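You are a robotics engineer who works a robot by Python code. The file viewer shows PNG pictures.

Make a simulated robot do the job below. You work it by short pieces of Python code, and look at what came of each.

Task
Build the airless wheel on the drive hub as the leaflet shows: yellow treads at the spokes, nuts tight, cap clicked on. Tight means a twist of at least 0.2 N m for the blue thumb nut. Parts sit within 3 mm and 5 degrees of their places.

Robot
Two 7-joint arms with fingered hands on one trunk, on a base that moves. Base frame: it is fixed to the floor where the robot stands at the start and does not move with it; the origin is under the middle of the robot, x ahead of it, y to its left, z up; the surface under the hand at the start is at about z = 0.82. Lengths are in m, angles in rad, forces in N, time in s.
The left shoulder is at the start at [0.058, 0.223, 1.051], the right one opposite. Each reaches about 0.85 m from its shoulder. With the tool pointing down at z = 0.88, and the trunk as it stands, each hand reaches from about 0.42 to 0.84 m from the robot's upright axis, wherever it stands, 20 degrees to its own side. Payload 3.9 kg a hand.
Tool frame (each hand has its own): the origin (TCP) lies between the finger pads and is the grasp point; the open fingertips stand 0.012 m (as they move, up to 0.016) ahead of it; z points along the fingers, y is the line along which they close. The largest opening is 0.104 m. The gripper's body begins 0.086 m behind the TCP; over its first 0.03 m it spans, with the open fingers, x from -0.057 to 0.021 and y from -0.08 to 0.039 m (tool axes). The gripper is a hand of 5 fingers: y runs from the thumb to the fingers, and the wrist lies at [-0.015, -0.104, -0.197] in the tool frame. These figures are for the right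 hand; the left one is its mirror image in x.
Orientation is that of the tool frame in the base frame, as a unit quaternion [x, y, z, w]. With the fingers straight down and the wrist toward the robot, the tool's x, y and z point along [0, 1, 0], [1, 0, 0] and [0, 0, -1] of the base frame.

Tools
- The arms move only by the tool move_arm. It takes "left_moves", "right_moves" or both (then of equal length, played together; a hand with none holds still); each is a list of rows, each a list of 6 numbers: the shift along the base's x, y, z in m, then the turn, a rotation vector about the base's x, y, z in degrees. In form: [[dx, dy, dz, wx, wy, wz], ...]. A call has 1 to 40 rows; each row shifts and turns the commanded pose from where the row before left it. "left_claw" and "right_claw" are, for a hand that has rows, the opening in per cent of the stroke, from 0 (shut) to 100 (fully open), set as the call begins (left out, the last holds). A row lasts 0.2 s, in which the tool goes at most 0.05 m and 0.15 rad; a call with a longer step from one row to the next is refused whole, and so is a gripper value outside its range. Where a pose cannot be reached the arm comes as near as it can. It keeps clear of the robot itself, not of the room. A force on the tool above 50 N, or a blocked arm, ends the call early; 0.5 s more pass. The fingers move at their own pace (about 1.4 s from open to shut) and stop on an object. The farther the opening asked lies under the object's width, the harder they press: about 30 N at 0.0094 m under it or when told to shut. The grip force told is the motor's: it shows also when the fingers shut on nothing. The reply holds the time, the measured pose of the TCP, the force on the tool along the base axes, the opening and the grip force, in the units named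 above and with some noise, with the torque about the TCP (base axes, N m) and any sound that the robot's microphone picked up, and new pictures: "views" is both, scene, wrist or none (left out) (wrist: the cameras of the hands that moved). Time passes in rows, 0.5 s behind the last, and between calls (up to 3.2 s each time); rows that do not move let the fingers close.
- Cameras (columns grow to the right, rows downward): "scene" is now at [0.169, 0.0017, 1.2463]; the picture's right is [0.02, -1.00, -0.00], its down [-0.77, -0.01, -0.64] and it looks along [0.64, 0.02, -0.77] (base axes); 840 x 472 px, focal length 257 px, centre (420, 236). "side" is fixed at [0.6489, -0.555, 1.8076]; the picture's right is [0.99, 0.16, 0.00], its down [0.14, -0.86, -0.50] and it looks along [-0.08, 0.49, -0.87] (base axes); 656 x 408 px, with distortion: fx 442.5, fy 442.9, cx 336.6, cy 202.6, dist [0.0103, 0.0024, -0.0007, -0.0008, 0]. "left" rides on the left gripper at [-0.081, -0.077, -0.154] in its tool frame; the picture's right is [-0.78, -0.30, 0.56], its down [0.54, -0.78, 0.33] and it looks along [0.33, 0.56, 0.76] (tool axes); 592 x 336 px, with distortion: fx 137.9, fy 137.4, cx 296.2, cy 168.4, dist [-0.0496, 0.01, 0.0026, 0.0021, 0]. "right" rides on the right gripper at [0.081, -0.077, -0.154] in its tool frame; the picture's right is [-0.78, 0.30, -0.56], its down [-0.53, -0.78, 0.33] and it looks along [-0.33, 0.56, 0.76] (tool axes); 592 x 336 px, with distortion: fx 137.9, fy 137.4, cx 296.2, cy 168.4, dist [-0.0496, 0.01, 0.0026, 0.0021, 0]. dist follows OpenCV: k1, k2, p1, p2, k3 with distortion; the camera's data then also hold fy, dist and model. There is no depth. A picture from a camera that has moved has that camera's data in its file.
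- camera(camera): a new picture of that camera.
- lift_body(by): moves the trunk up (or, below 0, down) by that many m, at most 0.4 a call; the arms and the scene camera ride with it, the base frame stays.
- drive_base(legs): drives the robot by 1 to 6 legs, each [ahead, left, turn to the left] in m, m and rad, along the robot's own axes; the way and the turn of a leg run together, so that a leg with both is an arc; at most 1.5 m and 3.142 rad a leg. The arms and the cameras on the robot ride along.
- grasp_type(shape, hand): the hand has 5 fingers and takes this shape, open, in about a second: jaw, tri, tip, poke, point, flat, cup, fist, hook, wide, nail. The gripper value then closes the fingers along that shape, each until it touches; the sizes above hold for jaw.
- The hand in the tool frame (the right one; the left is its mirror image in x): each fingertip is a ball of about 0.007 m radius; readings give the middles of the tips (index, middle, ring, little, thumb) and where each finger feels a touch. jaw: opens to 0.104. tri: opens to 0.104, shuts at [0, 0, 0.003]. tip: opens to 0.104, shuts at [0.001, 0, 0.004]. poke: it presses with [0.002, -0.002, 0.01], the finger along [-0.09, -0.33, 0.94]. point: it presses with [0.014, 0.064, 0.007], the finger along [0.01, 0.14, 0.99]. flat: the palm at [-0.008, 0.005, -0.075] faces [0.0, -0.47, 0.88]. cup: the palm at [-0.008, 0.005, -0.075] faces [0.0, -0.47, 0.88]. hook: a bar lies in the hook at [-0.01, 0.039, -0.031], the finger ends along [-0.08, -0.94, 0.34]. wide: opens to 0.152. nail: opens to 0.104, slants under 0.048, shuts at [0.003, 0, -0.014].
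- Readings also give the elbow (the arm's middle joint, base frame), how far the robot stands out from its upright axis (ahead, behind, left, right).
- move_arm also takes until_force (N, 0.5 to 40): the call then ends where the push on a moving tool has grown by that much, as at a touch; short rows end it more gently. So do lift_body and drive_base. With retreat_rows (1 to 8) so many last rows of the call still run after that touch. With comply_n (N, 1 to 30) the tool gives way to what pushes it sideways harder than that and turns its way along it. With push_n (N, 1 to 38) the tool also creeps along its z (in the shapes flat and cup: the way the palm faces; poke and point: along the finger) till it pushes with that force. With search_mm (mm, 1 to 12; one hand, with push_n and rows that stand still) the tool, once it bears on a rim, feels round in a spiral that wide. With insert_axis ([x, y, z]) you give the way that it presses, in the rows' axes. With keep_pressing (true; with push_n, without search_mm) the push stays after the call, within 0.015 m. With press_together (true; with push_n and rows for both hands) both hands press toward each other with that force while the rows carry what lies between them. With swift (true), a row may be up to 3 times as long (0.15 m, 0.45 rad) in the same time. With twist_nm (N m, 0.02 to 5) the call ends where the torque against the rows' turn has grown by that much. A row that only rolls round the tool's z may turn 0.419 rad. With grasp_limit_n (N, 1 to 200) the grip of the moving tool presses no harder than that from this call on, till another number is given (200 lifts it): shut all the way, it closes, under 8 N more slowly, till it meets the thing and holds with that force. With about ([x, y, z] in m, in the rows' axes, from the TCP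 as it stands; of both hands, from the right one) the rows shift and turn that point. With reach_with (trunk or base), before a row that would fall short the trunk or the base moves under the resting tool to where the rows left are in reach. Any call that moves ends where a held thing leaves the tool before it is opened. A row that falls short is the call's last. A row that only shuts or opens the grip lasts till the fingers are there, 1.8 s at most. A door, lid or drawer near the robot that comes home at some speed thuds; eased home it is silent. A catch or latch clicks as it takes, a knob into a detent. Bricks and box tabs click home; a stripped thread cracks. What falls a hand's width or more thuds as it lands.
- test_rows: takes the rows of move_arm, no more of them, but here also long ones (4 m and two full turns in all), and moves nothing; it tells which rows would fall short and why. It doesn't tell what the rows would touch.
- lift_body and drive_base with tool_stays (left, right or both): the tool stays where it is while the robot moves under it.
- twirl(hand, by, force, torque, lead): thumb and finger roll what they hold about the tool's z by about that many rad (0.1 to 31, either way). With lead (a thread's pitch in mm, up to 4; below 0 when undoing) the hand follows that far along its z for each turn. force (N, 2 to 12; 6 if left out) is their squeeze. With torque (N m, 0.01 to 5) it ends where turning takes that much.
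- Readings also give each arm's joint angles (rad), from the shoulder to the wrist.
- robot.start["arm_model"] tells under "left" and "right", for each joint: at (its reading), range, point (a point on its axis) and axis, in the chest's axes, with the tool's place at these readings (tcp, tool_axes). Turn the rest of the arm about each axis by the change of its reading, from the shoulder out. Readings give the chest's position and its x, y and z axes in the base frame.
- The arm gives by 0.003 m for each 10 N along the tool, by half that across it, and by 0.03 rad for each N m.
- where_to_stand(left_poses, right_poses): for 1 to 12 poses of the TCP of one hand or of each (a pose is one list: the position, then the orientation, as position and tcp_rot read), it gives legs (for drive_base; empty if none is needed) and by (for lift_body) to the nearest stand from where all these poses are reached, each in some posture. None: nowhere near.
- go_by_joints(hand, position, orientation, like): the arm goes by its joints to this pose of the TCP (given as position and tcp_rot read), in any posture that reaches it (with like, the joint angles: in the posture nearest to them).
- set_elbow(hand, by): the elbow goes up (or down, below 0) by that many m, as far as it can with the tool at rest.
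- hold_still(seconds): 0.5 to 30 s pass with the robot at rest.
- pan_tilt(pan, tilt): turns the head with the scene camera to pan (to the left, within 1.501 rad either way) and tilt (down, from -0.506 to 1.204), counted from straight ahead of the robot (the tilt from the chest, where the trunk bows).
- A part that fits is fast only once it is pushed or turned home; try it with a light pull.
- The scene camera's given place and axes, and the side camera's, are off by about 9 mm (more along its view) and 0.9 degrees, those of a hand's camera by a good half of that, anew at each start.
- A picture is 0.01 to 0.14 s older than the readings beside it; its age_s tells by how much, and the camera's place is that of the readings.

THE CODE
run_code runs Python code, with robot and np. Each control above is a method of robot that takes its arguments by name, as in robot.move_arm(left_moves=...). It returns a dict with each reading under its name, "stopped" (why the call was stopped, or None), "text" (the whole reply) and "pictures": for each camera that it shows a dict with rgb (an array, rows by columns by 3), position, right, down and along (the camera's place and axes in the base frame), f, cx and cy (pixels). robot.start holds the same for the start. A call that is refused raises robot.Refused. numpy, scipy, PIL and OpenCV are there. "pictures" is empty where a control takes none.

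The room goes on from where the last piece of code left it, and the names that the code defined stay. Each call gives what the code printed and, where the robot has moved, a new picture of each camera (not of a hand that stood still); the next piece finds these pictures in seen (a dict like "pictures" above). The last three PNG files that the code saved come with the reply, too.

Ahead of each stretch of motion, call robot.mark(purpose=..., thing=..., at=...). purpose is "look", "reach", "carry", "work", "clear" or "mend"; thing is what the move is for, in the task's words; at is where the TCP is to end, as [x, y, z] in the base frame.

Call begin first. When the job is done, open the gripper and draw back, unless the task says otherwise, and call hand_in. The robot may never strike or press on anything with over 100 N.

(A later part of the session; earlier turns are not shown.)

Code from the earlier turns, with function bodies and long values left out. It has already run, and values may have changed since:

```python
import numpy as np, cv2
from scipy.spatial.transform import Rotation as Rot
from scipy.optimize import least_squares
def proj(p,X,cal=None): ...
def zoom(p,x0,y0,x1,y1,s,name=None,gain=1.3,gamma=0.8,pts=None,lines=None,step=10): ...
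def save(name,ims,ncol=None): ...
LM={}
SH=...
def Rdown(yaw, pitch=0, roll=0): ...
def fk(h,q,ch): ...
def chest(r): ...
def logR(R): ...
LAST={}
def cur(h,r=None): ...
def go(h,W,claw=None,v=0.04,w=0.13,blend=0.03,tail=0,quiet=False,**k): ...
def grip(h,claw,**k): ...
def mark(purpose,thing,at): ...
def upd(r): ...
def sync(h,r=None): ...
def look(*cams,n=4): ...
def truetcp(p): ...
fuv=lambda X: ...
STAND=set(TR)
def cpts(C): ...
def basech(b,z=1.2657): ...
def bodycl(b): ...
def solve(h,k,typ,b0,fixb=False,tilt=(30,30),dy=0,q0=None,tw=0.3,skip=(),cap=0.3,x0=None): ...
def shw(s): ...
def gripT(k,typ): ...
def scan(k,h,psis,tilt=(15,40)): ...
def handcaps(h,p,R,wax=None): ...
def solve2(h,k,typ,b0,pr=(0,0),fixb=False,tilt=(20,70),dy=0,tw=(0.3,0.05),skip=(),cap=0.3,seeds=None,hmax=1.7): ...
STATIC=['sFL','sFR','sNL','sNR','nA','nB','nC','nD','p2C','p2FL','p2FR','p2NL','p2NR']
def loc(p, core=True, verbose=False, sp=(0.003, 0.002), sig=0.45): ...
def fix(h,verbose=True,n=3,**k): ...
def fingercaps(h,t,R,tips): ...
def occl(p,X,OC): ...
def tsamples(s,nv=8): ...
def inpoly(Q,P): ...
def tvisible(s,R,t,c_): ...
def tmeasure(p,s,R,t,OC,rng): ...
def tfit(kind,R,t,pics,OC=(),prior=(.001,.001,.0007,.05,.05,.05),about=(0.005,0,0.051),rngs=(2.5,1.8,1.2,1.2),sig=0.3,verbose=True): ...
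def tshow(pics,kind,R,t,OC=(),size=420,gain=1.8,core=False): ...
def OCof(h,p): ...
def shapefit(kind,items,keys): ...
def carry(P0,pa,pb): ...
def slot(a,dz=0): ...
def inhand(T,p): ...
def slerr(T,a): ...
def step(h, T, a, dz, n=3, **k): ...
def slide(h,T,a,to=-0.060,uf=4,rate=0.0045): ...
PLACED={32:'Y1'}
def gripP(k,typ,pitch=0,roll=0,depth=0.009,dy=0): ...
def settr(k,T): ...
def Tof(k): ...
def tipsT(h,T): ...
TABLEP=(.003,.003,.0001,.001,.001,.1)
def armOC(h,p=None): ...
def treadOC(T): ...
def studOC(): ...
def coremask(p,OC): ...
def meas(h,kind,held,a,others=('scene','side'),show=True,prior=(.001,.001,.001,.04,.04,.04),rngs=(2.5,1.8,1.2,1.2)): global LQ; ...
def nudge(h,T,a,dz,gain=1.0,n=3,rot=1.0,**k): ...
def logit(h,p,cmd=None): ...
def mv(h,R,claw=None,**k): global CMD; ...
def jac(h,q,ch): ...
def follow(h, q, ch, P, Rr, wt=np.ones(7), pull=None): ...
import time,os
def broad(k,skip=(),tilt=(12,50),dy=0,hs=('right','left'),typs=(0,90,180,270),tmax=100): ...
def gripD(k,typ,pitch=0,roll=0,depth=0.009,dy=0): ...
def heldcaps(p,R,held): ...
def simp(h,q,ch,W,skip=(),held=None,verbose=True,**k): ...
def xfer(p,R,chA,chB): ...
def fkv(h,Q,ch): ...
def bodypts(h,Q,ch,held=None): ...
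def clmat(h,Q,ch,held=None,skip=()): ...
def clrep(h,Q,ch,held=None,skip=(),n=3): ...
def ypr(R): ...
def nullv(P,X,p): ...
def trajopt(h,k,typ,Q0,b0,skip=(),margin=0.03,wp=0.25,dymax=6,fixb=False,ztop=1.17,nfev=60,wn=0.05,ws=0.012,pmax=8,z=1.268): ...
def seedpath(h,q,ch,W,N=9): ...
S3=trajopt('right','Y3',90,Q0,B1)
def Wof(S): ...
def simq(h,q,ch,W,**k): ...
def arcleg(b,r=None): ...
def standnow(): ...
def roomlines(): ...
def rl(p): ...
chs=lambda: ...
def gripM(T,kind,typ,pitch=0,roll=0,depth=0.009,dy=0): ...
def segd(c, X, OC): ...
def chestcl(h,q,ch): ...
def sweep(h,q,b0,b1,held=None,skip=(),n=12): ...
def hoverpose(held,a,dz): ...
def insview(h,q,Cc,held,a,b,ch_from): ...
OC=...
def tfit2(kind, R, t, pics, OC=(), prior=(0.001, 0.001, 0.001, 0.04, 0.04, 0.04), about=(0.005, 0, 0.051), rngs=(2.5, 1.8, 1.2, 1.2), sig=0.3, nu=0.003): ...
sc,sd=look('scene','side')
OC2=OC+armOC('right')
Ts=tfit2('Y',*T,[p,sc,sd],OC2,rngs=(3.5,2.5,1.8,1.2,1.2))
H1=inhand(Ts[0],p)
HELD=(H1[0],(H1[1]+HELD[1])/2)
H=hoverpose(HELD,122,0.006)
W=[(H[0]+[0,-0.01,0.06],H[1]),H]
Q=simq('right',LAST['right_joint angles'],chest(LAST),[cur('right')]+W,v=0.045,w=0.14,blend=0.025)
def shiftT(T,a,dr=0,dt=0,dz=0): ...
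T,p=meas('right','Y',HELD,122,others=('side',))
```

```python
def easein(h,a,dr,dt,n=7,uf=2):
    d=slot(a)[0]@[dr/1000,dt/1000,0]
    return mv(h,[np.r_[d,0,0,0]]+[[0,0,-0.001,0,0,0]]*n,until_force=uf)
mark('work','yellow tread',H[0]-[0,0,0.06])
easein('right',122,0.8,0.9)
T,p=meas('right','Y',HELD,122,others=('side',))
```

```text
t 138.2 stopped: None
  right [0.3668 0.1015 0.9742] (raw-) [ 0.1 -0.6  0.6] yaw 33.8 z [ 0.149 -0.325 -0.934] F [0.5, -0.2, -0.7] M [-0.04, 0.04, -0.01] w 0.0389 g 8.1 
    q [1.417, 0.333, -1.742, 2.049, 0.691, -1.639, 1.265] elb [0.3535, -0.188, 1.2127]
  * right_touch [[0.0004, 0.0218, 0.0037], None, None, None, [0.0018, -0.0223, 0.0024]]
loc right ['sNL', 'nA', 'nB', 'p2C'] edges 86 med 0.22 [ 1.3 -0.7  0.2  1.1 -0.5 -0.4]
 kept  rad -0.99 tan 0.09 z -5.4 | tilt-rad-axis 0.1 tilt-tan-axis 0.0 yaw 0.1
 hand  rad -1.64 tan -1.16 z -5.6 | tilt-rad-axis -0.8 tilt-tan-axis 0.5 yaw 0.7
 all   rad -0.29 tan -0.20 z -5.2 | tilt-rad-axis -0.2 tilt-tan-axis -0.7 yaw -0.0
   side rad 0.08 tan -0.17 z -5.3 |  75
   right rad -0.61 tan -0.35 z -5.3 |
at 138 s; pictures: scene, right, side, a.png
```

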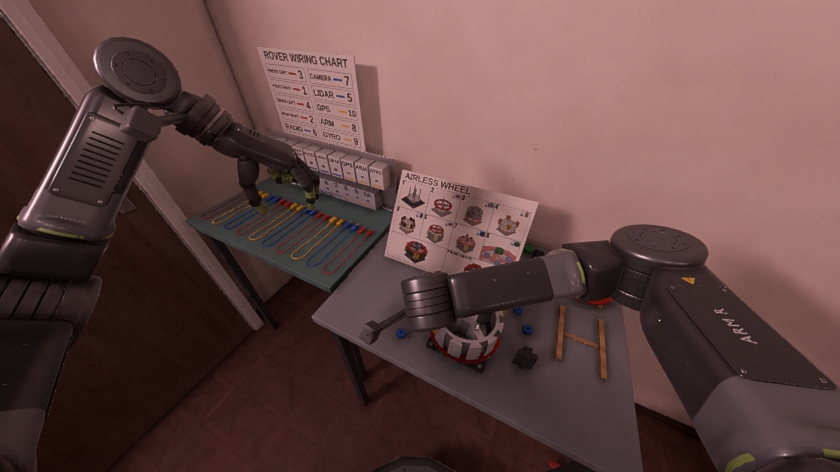

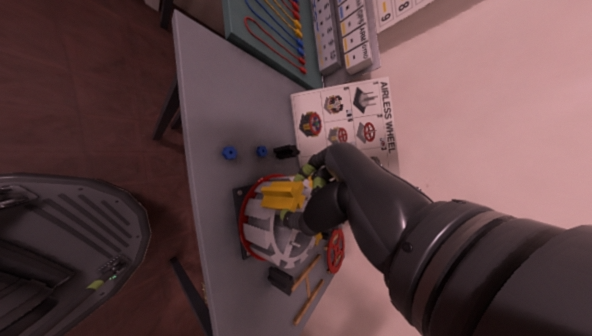

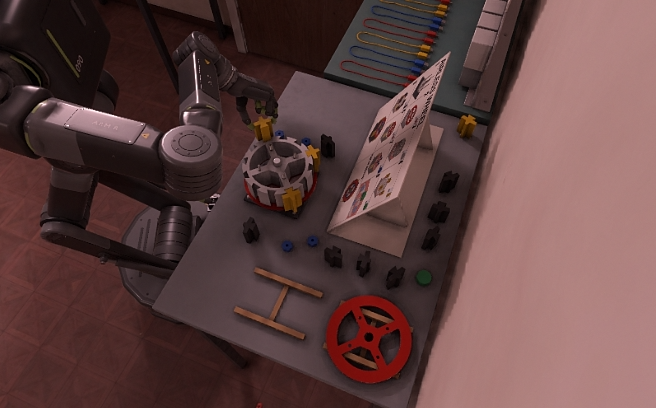

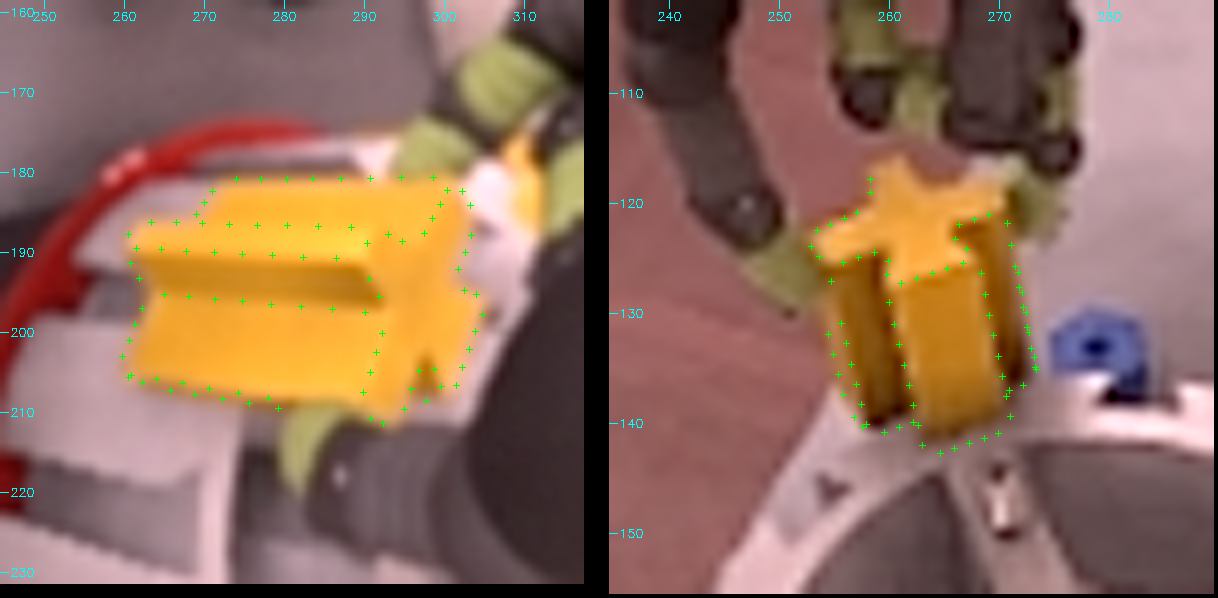

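```python
slide('right',T,122,to=-0.0595)
p=look('right',n=4); OC=OCof('right',p); t,R=truetcp(p); T=(R@HELD[0],t+R@HELD[1]); print(slerr(T,122)[0])
```

```text
t 141.3 stopped: None
  right [0.365  0.1034 0.9199] (raw-) [-0.5 -1.2  1. ] yaw 33.8 z [ 0.149 -0.325 -0.934] F [0.2, -0.8, 0.0] M [-0.01, -0.02, -0.01] w 0.0387 g 8.3 
    q [1.319, 0.314, -1.827, 1.972, 0.565, -1.566, 1.297] elb [0.3478, -0.185, 1.1836]
  * right_touch [[0.0005, 0.0207, 0.0045], None, None, None, [0.0009, -0.0232, 0.0018]]
rad 1.35 tan 1.35 z -60.7 | tilt-rad-axis 0.2 tilt-tan-axis 0.1 yaw 0.1
at 141 s; pictures: scene, right, side
```

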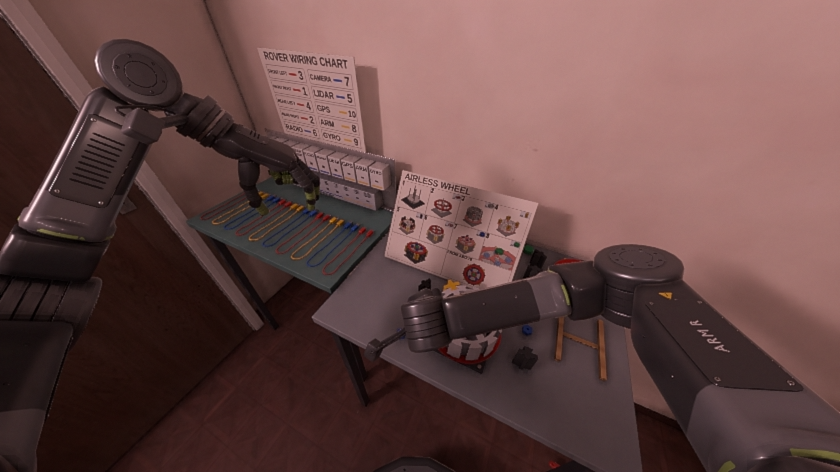

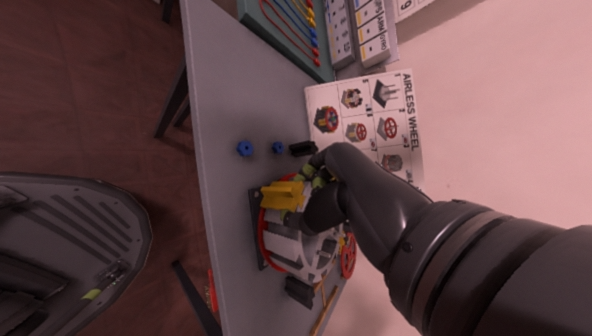

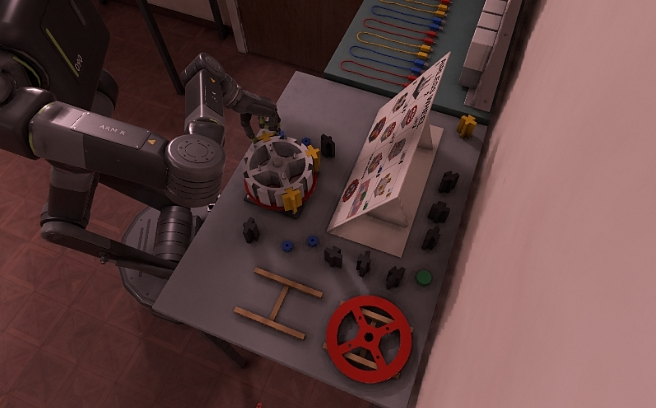

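```python
PLACED[122]='Y3'; t0=time.time()
S4=trajopt('right','Y4',131,S3['Q'],(0.116,0.25,81),pmax=4,dymax=4); print(time.time()-t0,S4['b'],S4['cost'],S4['cl'],bodycl(S4['b']).round(3)); clrep('right',S4['Q'],S4['ch'],S4['held'],S4['skip'],4)
```

```text
8.217565298080444 [ 0.1181  0.2295 79.4411] 0.004129184887837484 0.017338584019429316 [0.031 0.071 0.213 0.032 0.24  0.147]
[0.799 0.462 0.876] ypr [111.  -4. -22.] [ 1.65  1.57 -2.35  1.31  2.65 -0.48 -1.94] [(20, 'leaf', 'fore'), (23, 'wall', 'wrist'), (27, 'rack', 'curl'), (28, 'green', 'index2')]
[0.8   0.461 0.896] ypr [111.  -4. -22.] [ 1.68  1.62 -2.28  1.35  2.48 -0.52 -1.81] [(20, 'leaf', 'cam'), (21, 'wall', 'wrist'), (28, 'rack', 'curl'), (28, 'leaf', 'fore')]
[0.78  0.459 0.892] ypr [138. -16. -22.] [ 1.69  1.57 -2.26  1.36  2.24 -0.73 -2.01] [(26, 'wall', 'wrist'), (28, 'rack', 'curl'), (29, 'leaf', 'fore'), (31, 'leaf', 'wrist')]
[0.78  0.475 0.913] ypr [159. -26. -15.] [ 1.75  1.47 -2.24  1.32  2.02 -0.96 -2.09] [(28, 'rack', 'curl'), (29, 'wall', 'wrist'), (30, 'rack', 'held'), (30, 'leaf', 'flange')]
[0.784 0.465 0.945] ypr [168. -29.  -3.] [ 1.84  1.41 -2.23  1.3   1.88 -1.21 -2.  ] [(24, 'leaf', 'flange'), (28, 'rack', 'flange'), (29, 'rack', 'palm2'), (31, 'leaf', 'palm1')]
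[0.78  0.482 1.019] ypr [157. -30.  -0.] [ 1.98  1.37 -2.18  1.28  1.83 -1.41 -1.73] [(17, 'rack', 'curl'), (19, 'leaf', 'palm1'), (22, 'leaf', 'index'), (24, 'rack', 'palm2')]
[0.762 0.482 1.063] ypr [145. -28.  -2.] [ 2.09  1.41 -2.14  1.35  1.82 -1.5  -1.48] [(28, 'rack', 'curl'), (29, 'rack', 'held'), (31, 'leaf', 'index'), (34, 'leaf', 'palm1')]
[0.794 0.479 1.102] ypr [129. -27. -12.] [ 2.19  1.49 -2.07  1.36  1.71 -1.48 -1.34] [(29, 'wall', 'wrist'), (29, 'rack', 'index2'), (33, 'rack', 'held'), (38, 'wall', 'held')]
[0.805 0.499 1.17 ] ypr [119. -22. -24.] [ 2.3   1.52 -1.98  1.41  1.62 -1.46 -1.24] [(25, 'wall', 'held'), (31, 'wall', 'thumb2'), (39, 'wall', 'wrist'), (42, 'rack', 'held')]
at 141 s; pictures: none, as the robot has not moved
```

```python
t0=time.time(); B=(0.116,0.225,82); chB=basech(B,1.268); G=gripD('Y4',131,-4,-22,dy=3)
Wz=[G,(G[0]+[0,0,0.022],G[1]),(fuv([0.795,0.43,0.90]),Rdown(128,-16,-23))]+[(S3['p'][i]+fuv([0,-0.01*(i-3)*0.7,0]),S3['R'][i]) for i in range(3,9)]
Q0=seedpath('right',S3['Q'][0],chB,Wz,10)
S4=trajopt('right','Y4',131,Q0,B,pmax=4,dymax=4,nfev=80); print(time.time()-t0,S4['b'],S4['cost'],S4['cl'],bodycl(S4['b']).round(3)); clrep('right',S4['Q'],S4['ch'],S4['held'],S4['skip'],4)
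```

```text
11.820155620574951 [ 0.1185  0.2287 78.8954] 0.0014931035256228594 0.019941289206142687 [0.031 0.071 0.212 0.032 0.239 0.147]
[0.799 0.462 0.875] ypr [112.  -4. -22.] [ 0.91  1.55 -1.6   1.3   2.65 -0.49 -1.97] [(20, 'leaf', 'fore'), (21, 'wall', 'wrist'), (27, 'rack', 'curl'), (28, 'green', 'index2')]
[0.799 0.462 0.896] ypr [112.  -4. -23.] [ 0.94  1.6  -1.57  1.35  2.56 -0.5  -1.89] [(21, 'leaf', 'cam'), (22, 'wall', 'wrist'), (27, 'rack', 'curl'), (29, 'leaf', 'fore')]
[0.79  0.454 0.897] ypr [128. -13. -26.] [ 0.95  1.61 -1.54  1.4   2.31 -0.59 -1.96] [(28, 'leaf', 'fore'), (29, 'wall', 'wrist'), (30, 'leaf', 'wrist'), (31, 'rack', 'curl')]
[0.793 0.446 0.914] ypr [137. -21. -26.] [ 0.97  1.63 -1.49  1.44  2.11 -0.7  -1.96] [(29, 'wall', 'wrist'), (33, 'leaf', 'cam'), (36, 'leaf', 'wrist'), (36, 'wall', 'held')]
[0.799 0.436 0.941] ypr [141. -25. -23.] [ 1.    1.67 -1.43  1.48  1.97 -0.83 -1.89] [(27, 'leaf', 'cam'), (28, 'wall', 'wrist'), (28, 'wall', 'held'), (30, 'wall', 'thumb2')]
[0.799 0.425 0.971] ypr [139. -26. -20.] [ 1.02  1.7  -1.36  1.52  1.88 -0.95 -1.74] [(29, 'wall', 'held'), (29, 'wall', 'wrist'), (31, 'wall', 'thumb2'), (32, 'leaf', 'palm1')]
[0.804 0.414 1.011] ypr [131. -26. -18.] [ 1.05  1.74 -1.28  1.54  1.83 -1.07 -1.56] [(25, 'leaf', 'palm1'), (26, 'wall', 'held'), (26, 'wall', 'wrist'), (28, 'wall', 'thumb2')]
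[0.804 0.42  1.077] ypr [124. -23. -20.] [ 1.12  1.77 -1.15  1.56  1.82 -1.2  -1.42] [(27, 'wall', 'held'), (28, 'wall', 'wrist'), (29, 'leaf', 'index'), (30, 'wall', 'thumb2')]
[0.8   0.417 1.126] ypr [121. -22. -20.] [ 1.16  1.79 -1.03  1.57  1.8  -1.33 -1.32] [(32, 'wall', 'held'), (33, 'wall', 'wrist'), (35, 'wall', 'thumb2'), (47, 'wall', 'thumb')]
[0.795 0.409 1.17 ] ypr [118. -21. -21.] [ 1.19  1.79 -0.93  1.57  1.78 -1.45 -1.25] [(38, 'wall', 'held'), (39, 'wall', 'wrist'), (42, 'wall', 'thumb2'), (53, 'wall', 'thumb')]
at 141 s; pictures: none, as the robot has not moved
```

```python
def trip(S,up=0.07,back=0.07,verbose=True):
    h=S['h']; W=Wof(S); ch0=chest(LAST); q=np.array(LAST[h+'_joint angles']); t,R=cur(h)
    Cw=(W[0][0]+fuv([-back,-0.02,0.01]),W[0][1]); C0=xfer(*Cw,S['ch'],ch0); Wc=[(t+[0,0,up],R),C0]
    Q=simq(h,q,ch0,[(t,R)]+Wc,v=0.045,w=0.14); Q2=simq(h,Q[-1],S['ch'],[Cw]+W,v=0.03,blend=0.01)
    print('out',clmat(h,Q[3:],ch0)[0].min().round(3),Q[-1].round(2),'sweep',sweep(h,Q[-1],standnow(),S['b']),'in',clmat(h,Q2,S['ch'],None,S['skip'])[0].min().round(3))
    if verbose: clrep(h,Q2[::2],S['ch'],None,S['skip']); clrep(h,Q2[-1:],S['ch'],None,S['skip'])
    print('elbow',fk(h,Q2[-1],S['ch'])[2][3],fk(h,S['Q'][0],S['ch'])[2][3]); return Wc,W,Cw
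Wc,W4,Cw=trip(S4); print(Wc[1][0],ypr(Wc[1][1]))
```

```text
out 0.041 [ 1.9   1.84 -1.4   1.87  1.67 -1.64 -1.02] sweep [0.068 0.031] in 0.021
[0.725 0.389 1.18 ] ypr [118. -21. -21.] [ 1.9   1.84 -1.4   1.87  1.67 -1.64 -1.02] [(68, 'leaf', 'index2'), (94, 'leaf', 'elbow'), (95, 'leaf', 'index')]
[0.759 0.399 1.175] ypr [118. -21. -21.] [ 1.89  1.79 -1.43  1.73  1.66 -1.62 -1.12] [(71, 'leaf', 'index2'), (75, 'wall', 'wrist'), (78, 'wall', 'thumb2')]
[0.798 0.413 1.147] ypr [119. -21. -21.] [ 1.85  1.74 -1.5   1.57  1.65 -1.53 -1.26] [(36, 'wall', 'wrist'), (38, 'wall', 'thumb2'), (50, 'wall', 'thumb')]
[0.803 0.419 1.089] ypr [123. -23. -20.] [ 1.79  1.75 -1.63  1.56  1.68 -1.37 -1.37] [(29, 'wall', 'wrist'), (31, 'leaf', 'index'), (31, 'wall', 'thumb2')]
[0.804 0.416 1.031] ypr [129. -25. -18.] [ 1.72  1.74 -1.75  1.55  1.7  -1.23 -1.49] [(23, 'leaf', 'palm1'), (23, 'leaf', 'index'), (26, 'wall', 'wrist')]
[0.8   0.424 0.973] ypr [138. -26. -20.] [ 1.66  1.71 -1.89  1.52  1.78 -1.05 -1.7 ] [(29, 'wall', 'wrist'), (31, 'wall', 'thumb2'), (31, 'leaf', 'palm1')]
[0.794 0.444 0.919] ypr [138. -21. -25.] [ 1.61  1.65 -2.06  1.45  2.01 -0.77 -1.91] [(28, 'wall', 'wrist'), (31, 'leaf', 'cam'), (35, 'wall', 'thumb2')]
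[0.791 0.455 0.897] ypr [126. -13. -26.] [ 1.58  1.61 -2.15  1.4   2.28 -0.6  -1.92] [(27, 'wall', 'wrist'), (27, 'leaf', 'fore'), (30, 'leaf', 'cam')]
[0.797 0.461 0.896] ypr [114.  -5. -23.] [ 1.57  1.6  -2.18  1.36  2.47 -0.53 -1.86] [(22, 'wall', 'wrist'), (23, 'leaf', 'cam'), (28, 'rack', 'curl')]
[0.799 0.462 0.875] ypr [112.  -4. -22.] [ 1.53  1.55 -2.24  1.3   2.69 -0.49 -1.99] [(21, 'leaf', 'fore'), (22, 'wall', 'wrist'), (27, 'rack', 'curl')]
[0.799 0.462 0.875] ypr [112.  -4. -22.] [ 1.53  1.55 -2.24  1.3   2.69 -0.49 -1.99] [(21, 'leaf', 'fore'), (22, 'wall', 'wrist'), (27, 'rack', 'curl')]
elbow [0.6825 0.0066 1.2552] [0.6814 0.0041 1.2519]
[ 0.3621 -0.4455  1.1804] [ 64.2437 -20.949  -20.6671]
at 141 s; pictures: none, as the robot has not moved
```

```python
mark('clear','yellow tread',Wc[1][0])
grip('right',50)
go('right',Wc,v=0.045,w=0.14)
sc,sd=look('scene','side'); loc(sc,coremask(sc,studOC()),True)
T=tfit('Y',*slot(122,-0.0604),[sc,sd],studOC(),prior=(.002,.002,.003,.01,.01,.01)); print(slerr(T,122)[0])
save('a.png',tshow([sc,sd],'Y',*T,(),600,core=True))
if abs(T[1][2]-0.866)<0.0025:
    mark('reach','yellow tread',S4['p'][0])
    r=upd(robot.drive_base(legs=[arcleg(S4['b'])])); print(r['stopped'],r['t'],standnow()); sync('right')
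    pr_=look('right'); save('b.png',[zoom(pr_,0,0,400,260,3.5,gain=1.6,lines=rl(pr_),pts=proj(pr_,np.array([LM[k] for k in STATIC])))])
```

```text
t 142.7 stopped: None
  right [0.3651 0.1036 0.9203] (raw-) [-0.5 -1.2  0.9] yaw 33.8 z [ 0.149 -0.325 -0.934] F [-0.1, -0.1, 0.0] M [-0.01, 0.06, -0.01] w 0.0515 g 0.0 
    q [1.321, 0.314, -1.826, 1.972, 0.565, -1.566, 1.297] elb [0.3478, -0.185, 1.1836]
  * right_mean force [-0.09, -0.12, -0.31]
    tips [[0.0001, 0.0326, 0.0036], [-0.0092, -0.0043, -0.0484], [-0.0246, -0.007, -0.0565], [-0.0368, -0.0089, -0.0636], [-0.0006, -0.0342, 0.0033]]
t 147.3 stopped: None
  right [ 0.3628 -0.4476  1.1789] (raw-) [-0.2 -0.7  1.1] yaw 64.1 z [ 0.177 -0.455 -0.873] F [-0.6, -0.4, 0.1] M [0.05, -0.01, -0.01] w 0.0513 g 0.0 
    q [1.862, 1.841, -1.368, 1.874, 1.681, -1.63, -1.023] elb [0.0362, -0.5002, 1.2549]
    err mm [ 0.6693 -2.0901 -1.4521] deg [-0.01 -0.32 -0.06] rows 17
loc scene ['sNR', 'nA', 'nB', 'nC', 'nD', 'p2C', 'p2FL', 'p2FR', 'p2NL'] edges 233 med 0.25 [-0.   0.2 -0.1 -0.1 -0.5 -0.6]
tfit ['scene91', 'side71'] med 0.22 [0.3684 0.0976 0.8649] yaw 122.53 tilt [-0.15  0.2 ] d [-0.8  1.3 -1.1] [-0.2 -0.1  0.2]
rad 1.35 tan -0.08 z -61.4 | tilt-rad-axis -0.0 tilt-tan-axis 0.2 yaw 0.2
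None 150.0 [ 0.1131  0.2291 80.3236]
at 150 s; pictures: scene, right, left, side, a.png, b.png
```

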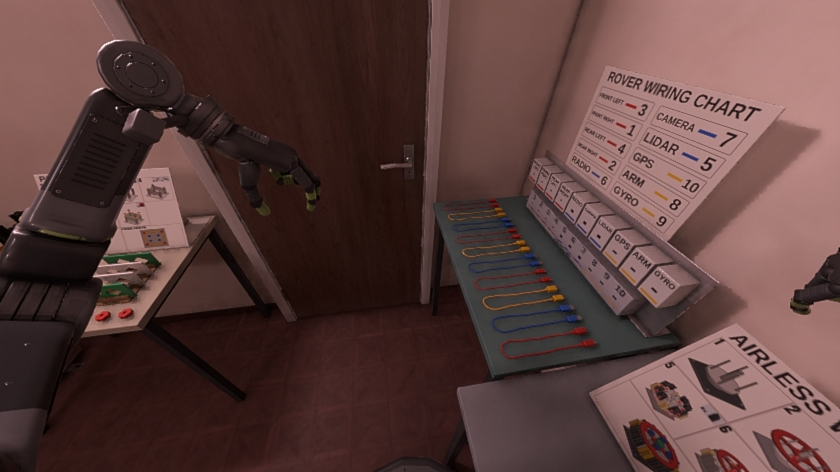

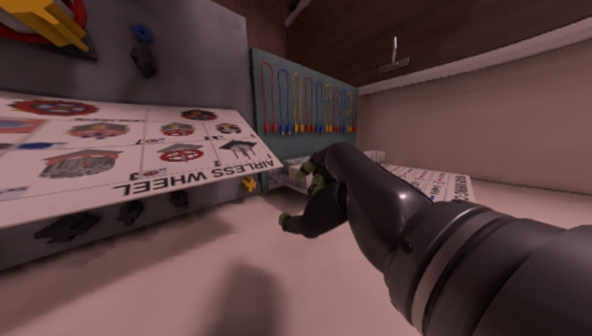

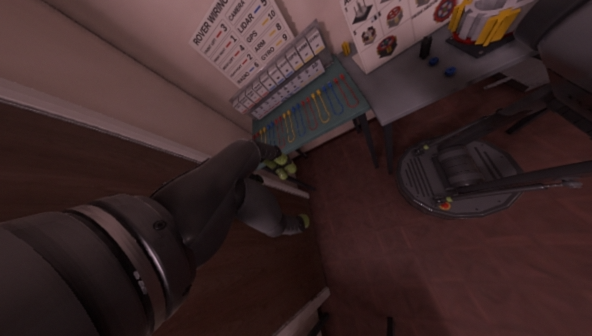

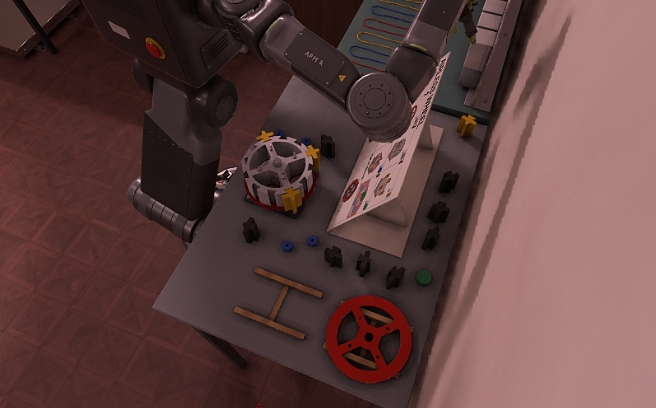

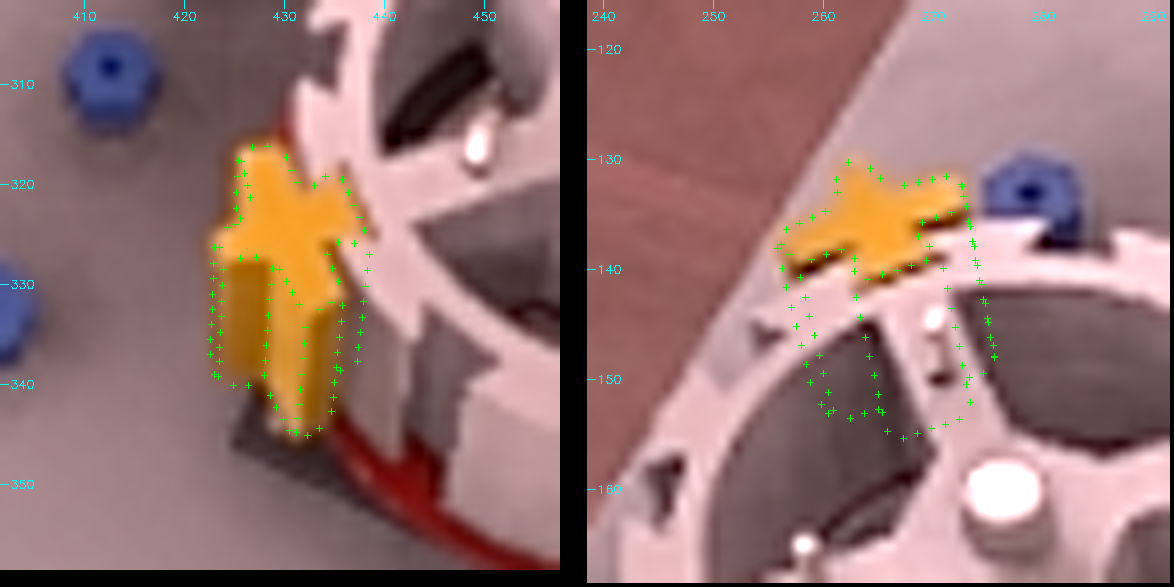

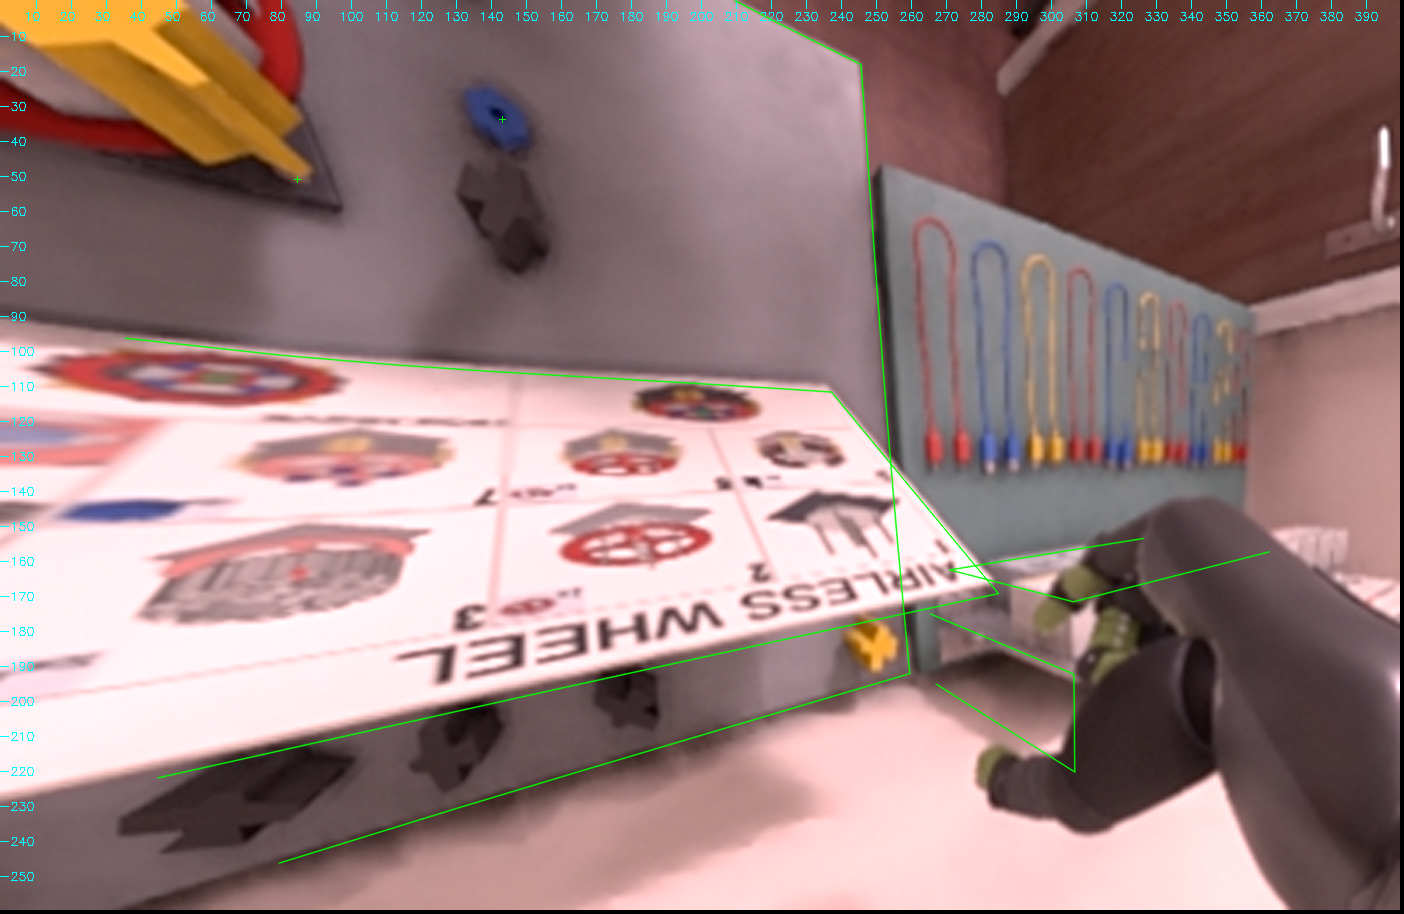

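```python
def offs(h,ks,off0=np.zeros(3),show=True):
    p=look(h,n=5); OC=OCof(h,p); out=[]; ims=[]
    for k in ks:
        T=Tof(k); Th=tfit(k[0],T[0],T[1]+off0,[p],OC,prior=(.004,.004,.0001,.001,.001,.03),rngs=(3.5,2.5,1.8,1.2,1.2)); out.append(Th); ims+=tshow([p],k[0],*Th,OC,450,core=True)
        print(k,'off',((Th[1]-T[1])*1000).round(1))
    if show: save('a.png',ims)
    return out,p
(Th,Tk),p=offs('right',['Y4','K8'],np.array([-0.002,-0.002,0]))
OFF=np.r_[(Th[1]-Tof('Y4')[1])[:2],0]
Wi=[(p_+OFF,R) for p_,R in W4]
Q2=simq('right',LAST['right_joint angles'],chest(LAST),[cur('right')]+Wi,v=0.03,blend=0.01); m=clmat('right',Q2,chs(),None,S4['skip'])[0].min(); print(m)
if m>0.016 and np.abs(OFF).max()<0.007:
    go('right',Wi[:-1],claw=45,v=0.024,w=0.1,blend=0.008)
    clrep('right',[LAST['right_joint angles']],chs(),None,S4['skip'],4)
    (Th,),p=offs('right',['Y4'],OFF); print(tipsT('right',Th))
```

```text
tfit ['right76'] med 0.20 [0.883 0.278 0.82 ] yaw -120.54 tilt [-0. -0.] d [-2.1 -0.7 -0. ] [ 0. -0.  0.]
Y4 off [-4.1 -2.7 -0. ]
tfit ['right74'] med 0.10 [0.5105 0.1459 0.82  ] yaw 54.86 tilt [-0. -0.] d [-0.8  0.9  0. ] [ 0.  -0.  -0.9]
K8 off [-2.8 -1.   0. ]
0.02053978310731719
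t 154.6 stopped: None
  right [0.8761 0.2711 0.8958] (raw-) [ 0.3 -0.4  1.1] yaw 112.0 z [ 0.385  0.087 -0.919] F [0.7, -0.4, 0.5] M [0.01, -0.01, 0.02] w 0.0469 g 0.0 
    q [1.569, 1.667, -2.166, 1.384, 2.473, -0.522, -1.843] elb [0.6672, -0.0138, 1.2586]
    err mm [-0.1286 -2.5767  0.0162] deg [ 0.07 -0.02 -0.16] rows 22
[0.8   0.456 0.899] ypr [112.  -4. -23.] [ 1.57  1.67 -2.17  1.38  2.47 -0.52 -1.84] [(20, 'wall', 'wrist'), (20, 'leaf', 'cam'), (31, 'leaf', 'fore'), (32, 'leaf', 'stalk')]
tfit ['right87'] med 0.22 [0.8825 0.2763 0.82  ] yaw -120.69 tilt [-0.  0.] d [-0.6 -1.6 -0. ] [-0.  -0.  -0.1]
Y4 off [-4.7 -4.4 -0. ]
[[-11.9, -25.9, 70.3], [25.7, 22.4, 75.1]]
at 155 s; pictures: scene, right, side, a.png
```

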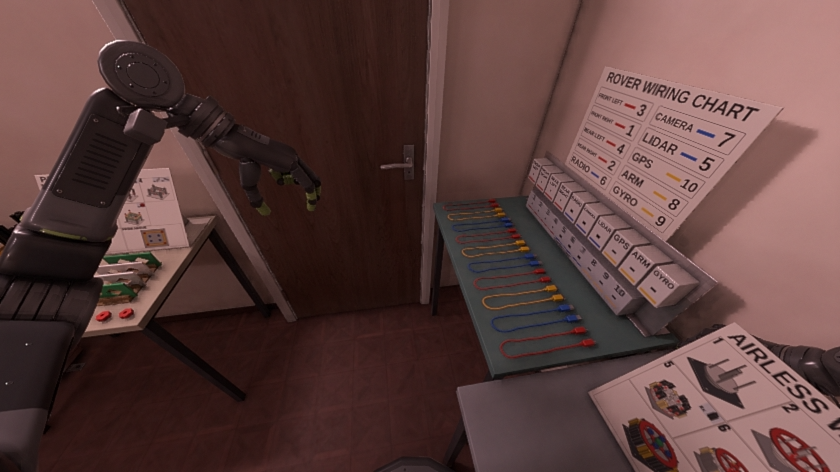

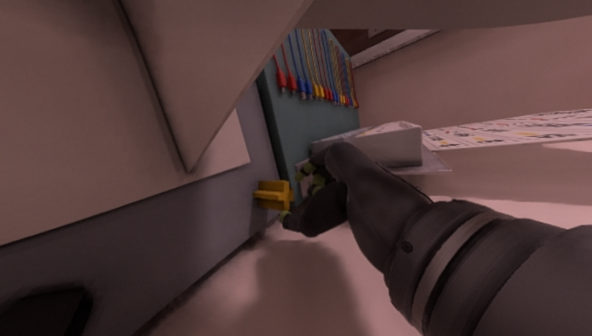

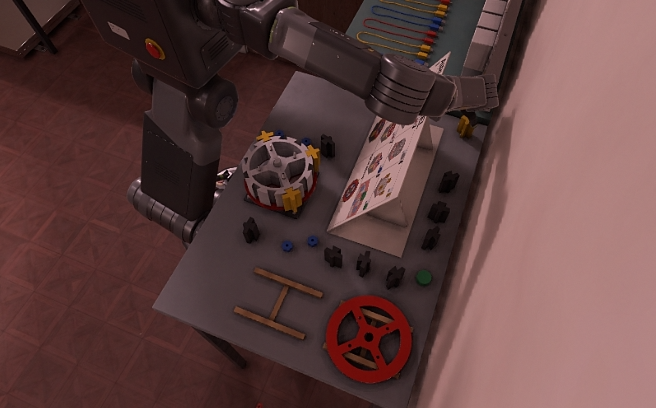

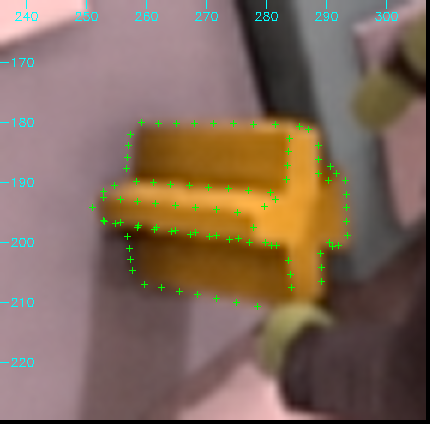

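```python
def pick(h,k,Th,typ,pitch,roll,dy=0,lim=8,depth=0.009,tol=2.0):
    G=gripM(Th,k[0],typ,pitch,roll,depth,dy); mark('reach',('yellow' if k[0]=='Y' else 'black')+' tread',G[0])
    go(h,[G],v=0.008,w=0.04)
    p=look(h,n=4); OC=OCof(h,p); T2=tfit(k[0],*Th,[p],OC,prior=TABLEP); tp=np.array(tipsT(h,T2)); want=(G[0]+G[1]@[0,-0.0006,0.0035]-Th[1])@Th[0]*1000; e=tp.mean(0)-want; print(tp.tolist(),'err',e.round(1)); held=None
    if np.abs(e[:2]).max()<tol+0.5 and e[2]<2.5:
        grip(h,0,grasp_limit_n=lim)
        p=look(h,n=4); OC=OCof(h,p); T2=tfit(k[0],*T2,[p],OC,prior=(.002,.002,.0003,.02,.02,.1)); print(tipsT(h,T2)); held=inhand(T2,p)
    save('a.png',tshow([p],k[0],*T2,OC,700,core=True)); return held,T2
OFF=np.r_[(Th[1]-Tof('Y4')[1])[:2],0]
G=gripM(Th,'Y',131,-3,-21.5,dy=2); Q=simq('right',LAST['right_joint angles'],chest(LAST),[cur('right'),G],v=0.008,w=0.04); m=clrep('right',Q[-1:],chs(),None,S4['skip'],4)
if m>0.014: HELD,T2=pick('right','Y4',Th,131,-3,-21.5,dy=2)
```

```text
[0.799 0.462 0.874] ypr [110.  -3. -21.] [ 1.56  1.59 -2.27  1.32  2.71 -0.47 -1.99] [(21, 'leaf', 'fore'), (22, 'wall', 'wrist'), (27, 'rack', 'curl'), (27, 'green', 'index2')]
t 156.1 stopped: None
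  right [0.8757 0.2726 0.875 ] (raw-) [-0.1 -0.4  0.9] yaw 110.4 z [ 0.363  0.084 -0.928] F [0.1, 0.4, -0.1] M [0.01, -0.01, -0.02] w 0.0469 g 0.0 
    q [1.559, 1.609, -2.257, 1.33, 2.688, -0.48, -1.981] elb [0.6779, -0.0007, 1.2598]
    err mm [-0.5864  0.1466  0.7387] deg [ 0.15 -0.15  0.07] rows 5
tfit ['right83'] med 0.21 [0.8835 0.2769 0.82  ] yaw -121.51 tilt [-0. -0.] d [ 1.   0.6 -0. ] [ 0.  -0.  -0.8]
[[-12.2, -27.4, 49.9], [26.1, 20.5, 53.7]] err [ 1.  -1.6  0.8]
t 157.8 stopped: None
  right [0.8757 0.2726 0.8749] (raw-) [-0.1 -0.4  1. ] yaw 110.3 z [ 0.363  0.083 -0.928] F [-0.9, 0.5, 0.4] M [0.03, 0.03, 0.0] w 0.0226 g 4.7 
    q [1.559, 1.609, -2.257, 1.33, 2.688, -0.48, -1.981] elb [0.6779, -0.0007, 1.2598]
  * right_mean force [-0.09, -0.05, -0.03]
  * right_touch [[0.0, 0.0146, 0.0052], None, None, None, [0.0022, -0.0115, 0.0022]]
    tips [[-0.0004, 0.0176, 0.0038], [-0.008, -0.0038, -0.0485], [-0.0245, -0.0072, -0.0572], [-0.0356, -0.0077, -0.0641], [0.0003, -0.0183, 0.0033]]
tfit ['right69'] med 0.32 [0.8816 0.2773 0.82  ] yaw -118.67 tilt [-0.47 -0.49] d [-2.2 -0.2 -0.1] [ 0.5 -0.5  2.8]
[[-6.5, -14.7, 50.6], [17.6, 11.8, 52.9]]
at 158 s; pictures: scene, right, side, a.png
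```

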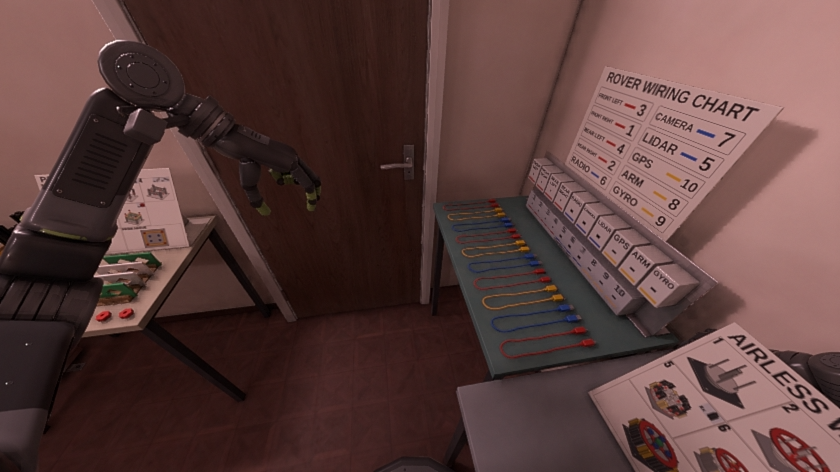

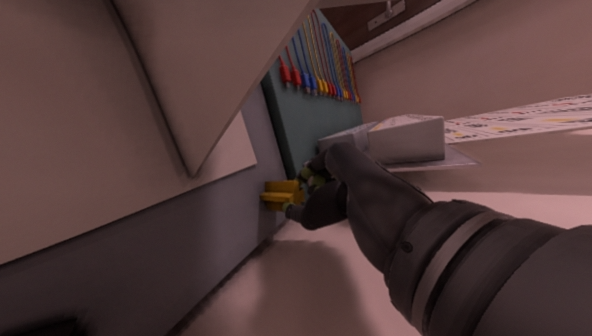

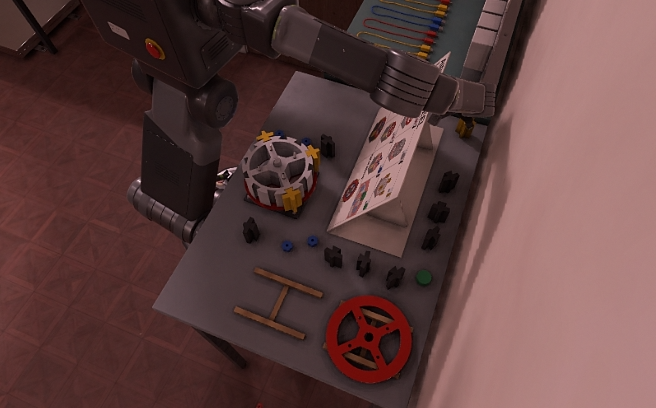

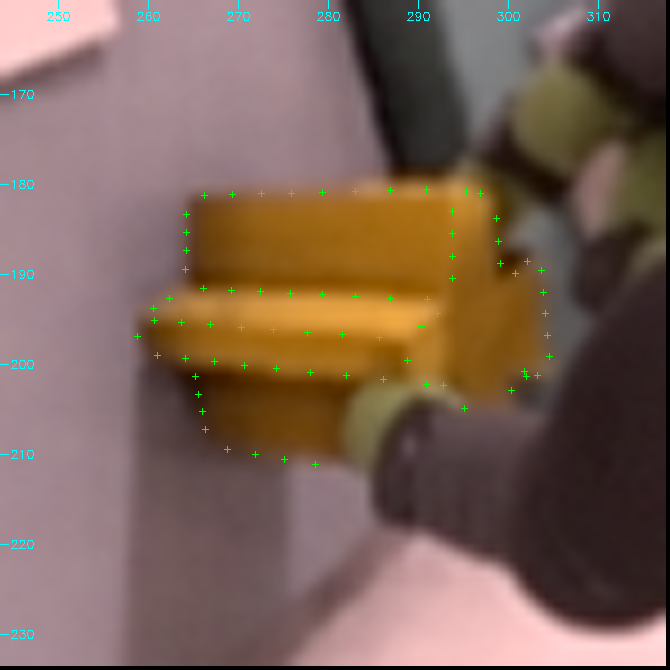

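```python
Wx=[(p_+OFF,R) for p_,R in W4[-2::-1]]+[(Cw[0]+OFF+[0,0,0.01],Cw[1])]
Q=simq('right',LAST['right_joint angles'],chest(LAST),[cur('right')]+Wx,v=0.025,w=0.1,blend=0.008); m=clmat('right',Q,chs(),HELD,S4['skip'])[0].min(); print(m)
for b in((0,0,12.6),(-0.04,0.04,25),(-0.06,0.0,20),(-0.08,0.0,35),(-0.08,0.05,12),(-0.06,-0.05,30),(-0.1,0.0,45)):
    print(insview('right',Q[-1],Wx[-1],HELD,212,b,chest(LAST))[1],sweep('right',Q[-1],standnow(),b,HELD))
H=hoverpose(HELD,212,0.007); mark('carry','yellow tread',H[0])
if m>0.016:
    r=go('right',Wx,v=0.025,w=0.1,blend=0.008); STAND.discard('Y4'); print(r['right_touch'])
```

```text
0.02046706941971095
{'b': (0, 0, 12.6), 'q': array([ 1.39,  0.66, -1.72,  2.31,  0.77, -1.  ,  0.3 ]), 'err': np.float64(0.0), 'scene': np.int64(4), 'side': np.int64(8), 'chest': 0.047, 'cl': np.float64(0.057)} [0.04  0.035]
{'b': (-0.04, 0.04, 25), 'q': array([ 1.4 ,  1.08, -1.76,  2.42,  0.76, -0.9 ,  0.25]), 'err': np.float64(0.0), 'scene': np.int64(7), 'side': np.int64(8), 'chest': 0.064, 'cl': np.float64(0.056)} [0.036 0.035]
{'b': (-0.06, 0.0, 20), 'q': array([ 1.4 ,  0.84, -1.7 ,  2.23,  0.86, -0.91,  0.18]), 'err': np.float64(0.0), 'scene': np.int64(8), 'side': np.int64(8), 'chest': 0.095, 'cl': np.float64(0.056)} [0.036 0.035]
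{'b': (-0.08, 0.0, 35), 'q': array([ 1.42,  1.18, -1.76,  2.37,  0.77, -0.89,  0.29]), 'err': np.float64(0.0), 'scene': np.int64(8), 'side': np.int64(8), 'chest': 0.093, 'cl': np.float64(0.056)} [0.036 0.035]
{'b': (-0.08, 0.05, 12), 'q': array([ 1.42,  0.84, -1.7 ,  2.13,  1.04, -0.8 , -0.1 ]), 'err': np.float64(0.0), 'scene': np.int64(8), 'side': np.int64(8), 'chest': 0.118, 'cl': np.float64(0.057)} [0.036 0.035]
{'b': (-0.06, -0.05, 30), 'q': array([ 1.4 ,  0.87, -1.71,  2.26,  0.76, -0.99,  0.37]), 'err': np.float64(0.0), 'scene': np.int64(8), 'side': np.int64(8), 'chest': 0.095, 'cl': np.float64(0.057)} [0.036 0.035]
{'b': (-0.1, 0.0, 45), 'q': array([ 1.47,  1.44, -1.85,  2.44,  0.74, -0.85,  0.3 ]), 'err': np.float64(0.0), 'scene': np.int64(8), 'side': np.int64(8), 'chest': 0.105, 'cl': np.float64(0.056)} [0.036 0.035]
t 162.7 stopped: None
  right [0.7864 0.2164 1.1902] (raw-) [1.2 0.3 0.6] yaw 118.0 z [ 0.467 -0.131 -0.874] F [-0.1, -0.5, -0.5] M [-0.02, 0.0, 0.03] w 0.0214 g 4.1 
    q [1.777, 1.883, -1.258, 1.883, 1.716, -1.655, -1.03] elb [0.6372, -0.0704, 1.2572]
  * right_touch [[0.0, 0.015, 0.0036], None, None, None, [0.0011, -0.0117, 0.0028]]
    err mm [-1.4176 -0.7939  0.2775] deg [-0.19  0.07  0.12] rows 22
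[[0.0, 0.015, 0.0036], None, None, None, [0.0011, -0.0117, 0.0028]]
at 163 s; pictures: scene, right, side
```

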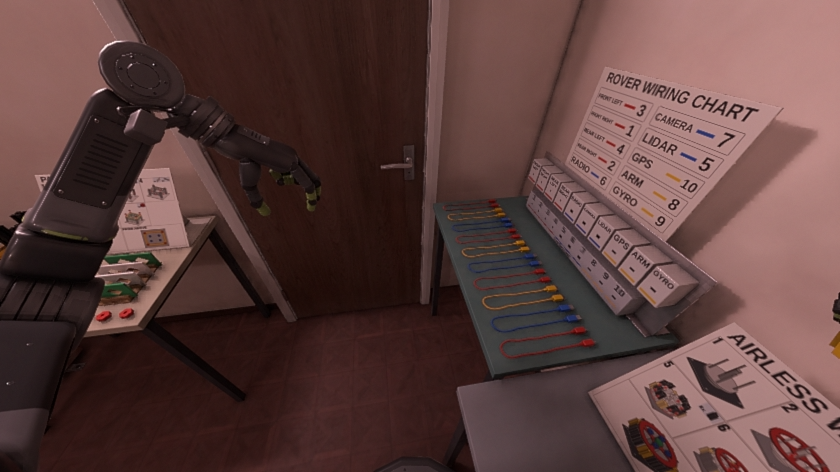

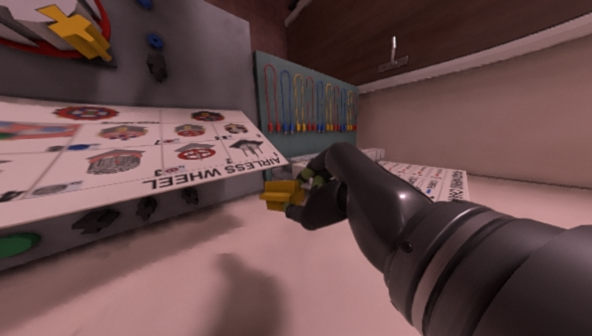

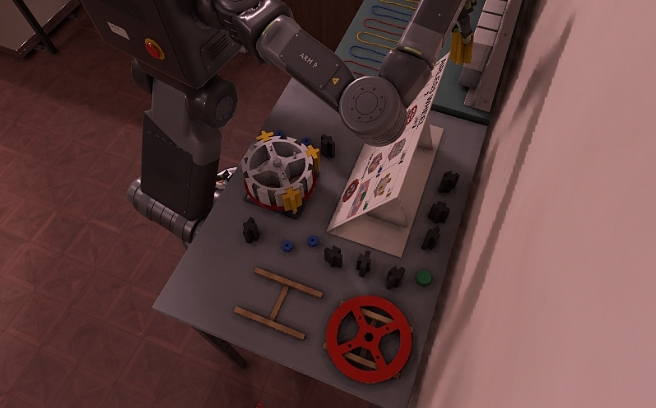

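```python
def inhandfit(h,kind,held,cams=('scene','side')):
    p=fix(h); OC=OCof(h,p)+armOC(h); t,R=truetcp(p); T=(R@held[0],t+R@held[1]); Q=[look(c_) for c_ in cams]
    for q_ in Q:
        if q_['cam']!='side': loc(q_,coremask(q_,OC+studOC()))
    Ts=tfit2(kind,*T,[p]+Q,OC,rngs=(3.5,2.5,1.8,1.2,1.2)); print(tipsT(h,Ts[0])); H1=inhand(Ts[0],p)
    save('a.png',sum([tshow([q_],kind,*T_,OC,450,core=True) for q_,T_ in zip([p]+Q,Ts)],[])); return H1
SI=(-0.06,0.0,20)
r=upd(robot.drive_base(legs=[arcleg(SI)])); print(r['stopped'],r['t'],standnow(),r['right_gripper_width'],r['right_grip_force'])
H1=inhandfit('right','Y',HELD)
```

```text
None 165.9 [-0.0605 -0.0014 20.3922] 0.0227 3.7
loc right ['sFR', 'p2C'] edges 191 med 0.36 [-0.8 -0.6  1.1  1.  -0.2 -0.7]
tfit2 ['right69', 'scene7', 'side65'] med 0.25 d [ 0.2  0.  -0.3] [-0.5  1.6  0.9] shift [ 0.5 -0.4  1.3 -1.   0.4 -0.7]
[[-6.3, -14.7, 50.8], [18.2, 11.6, 52.7]]
at 166 s; pictures: scene, right, left, side, a.png
```

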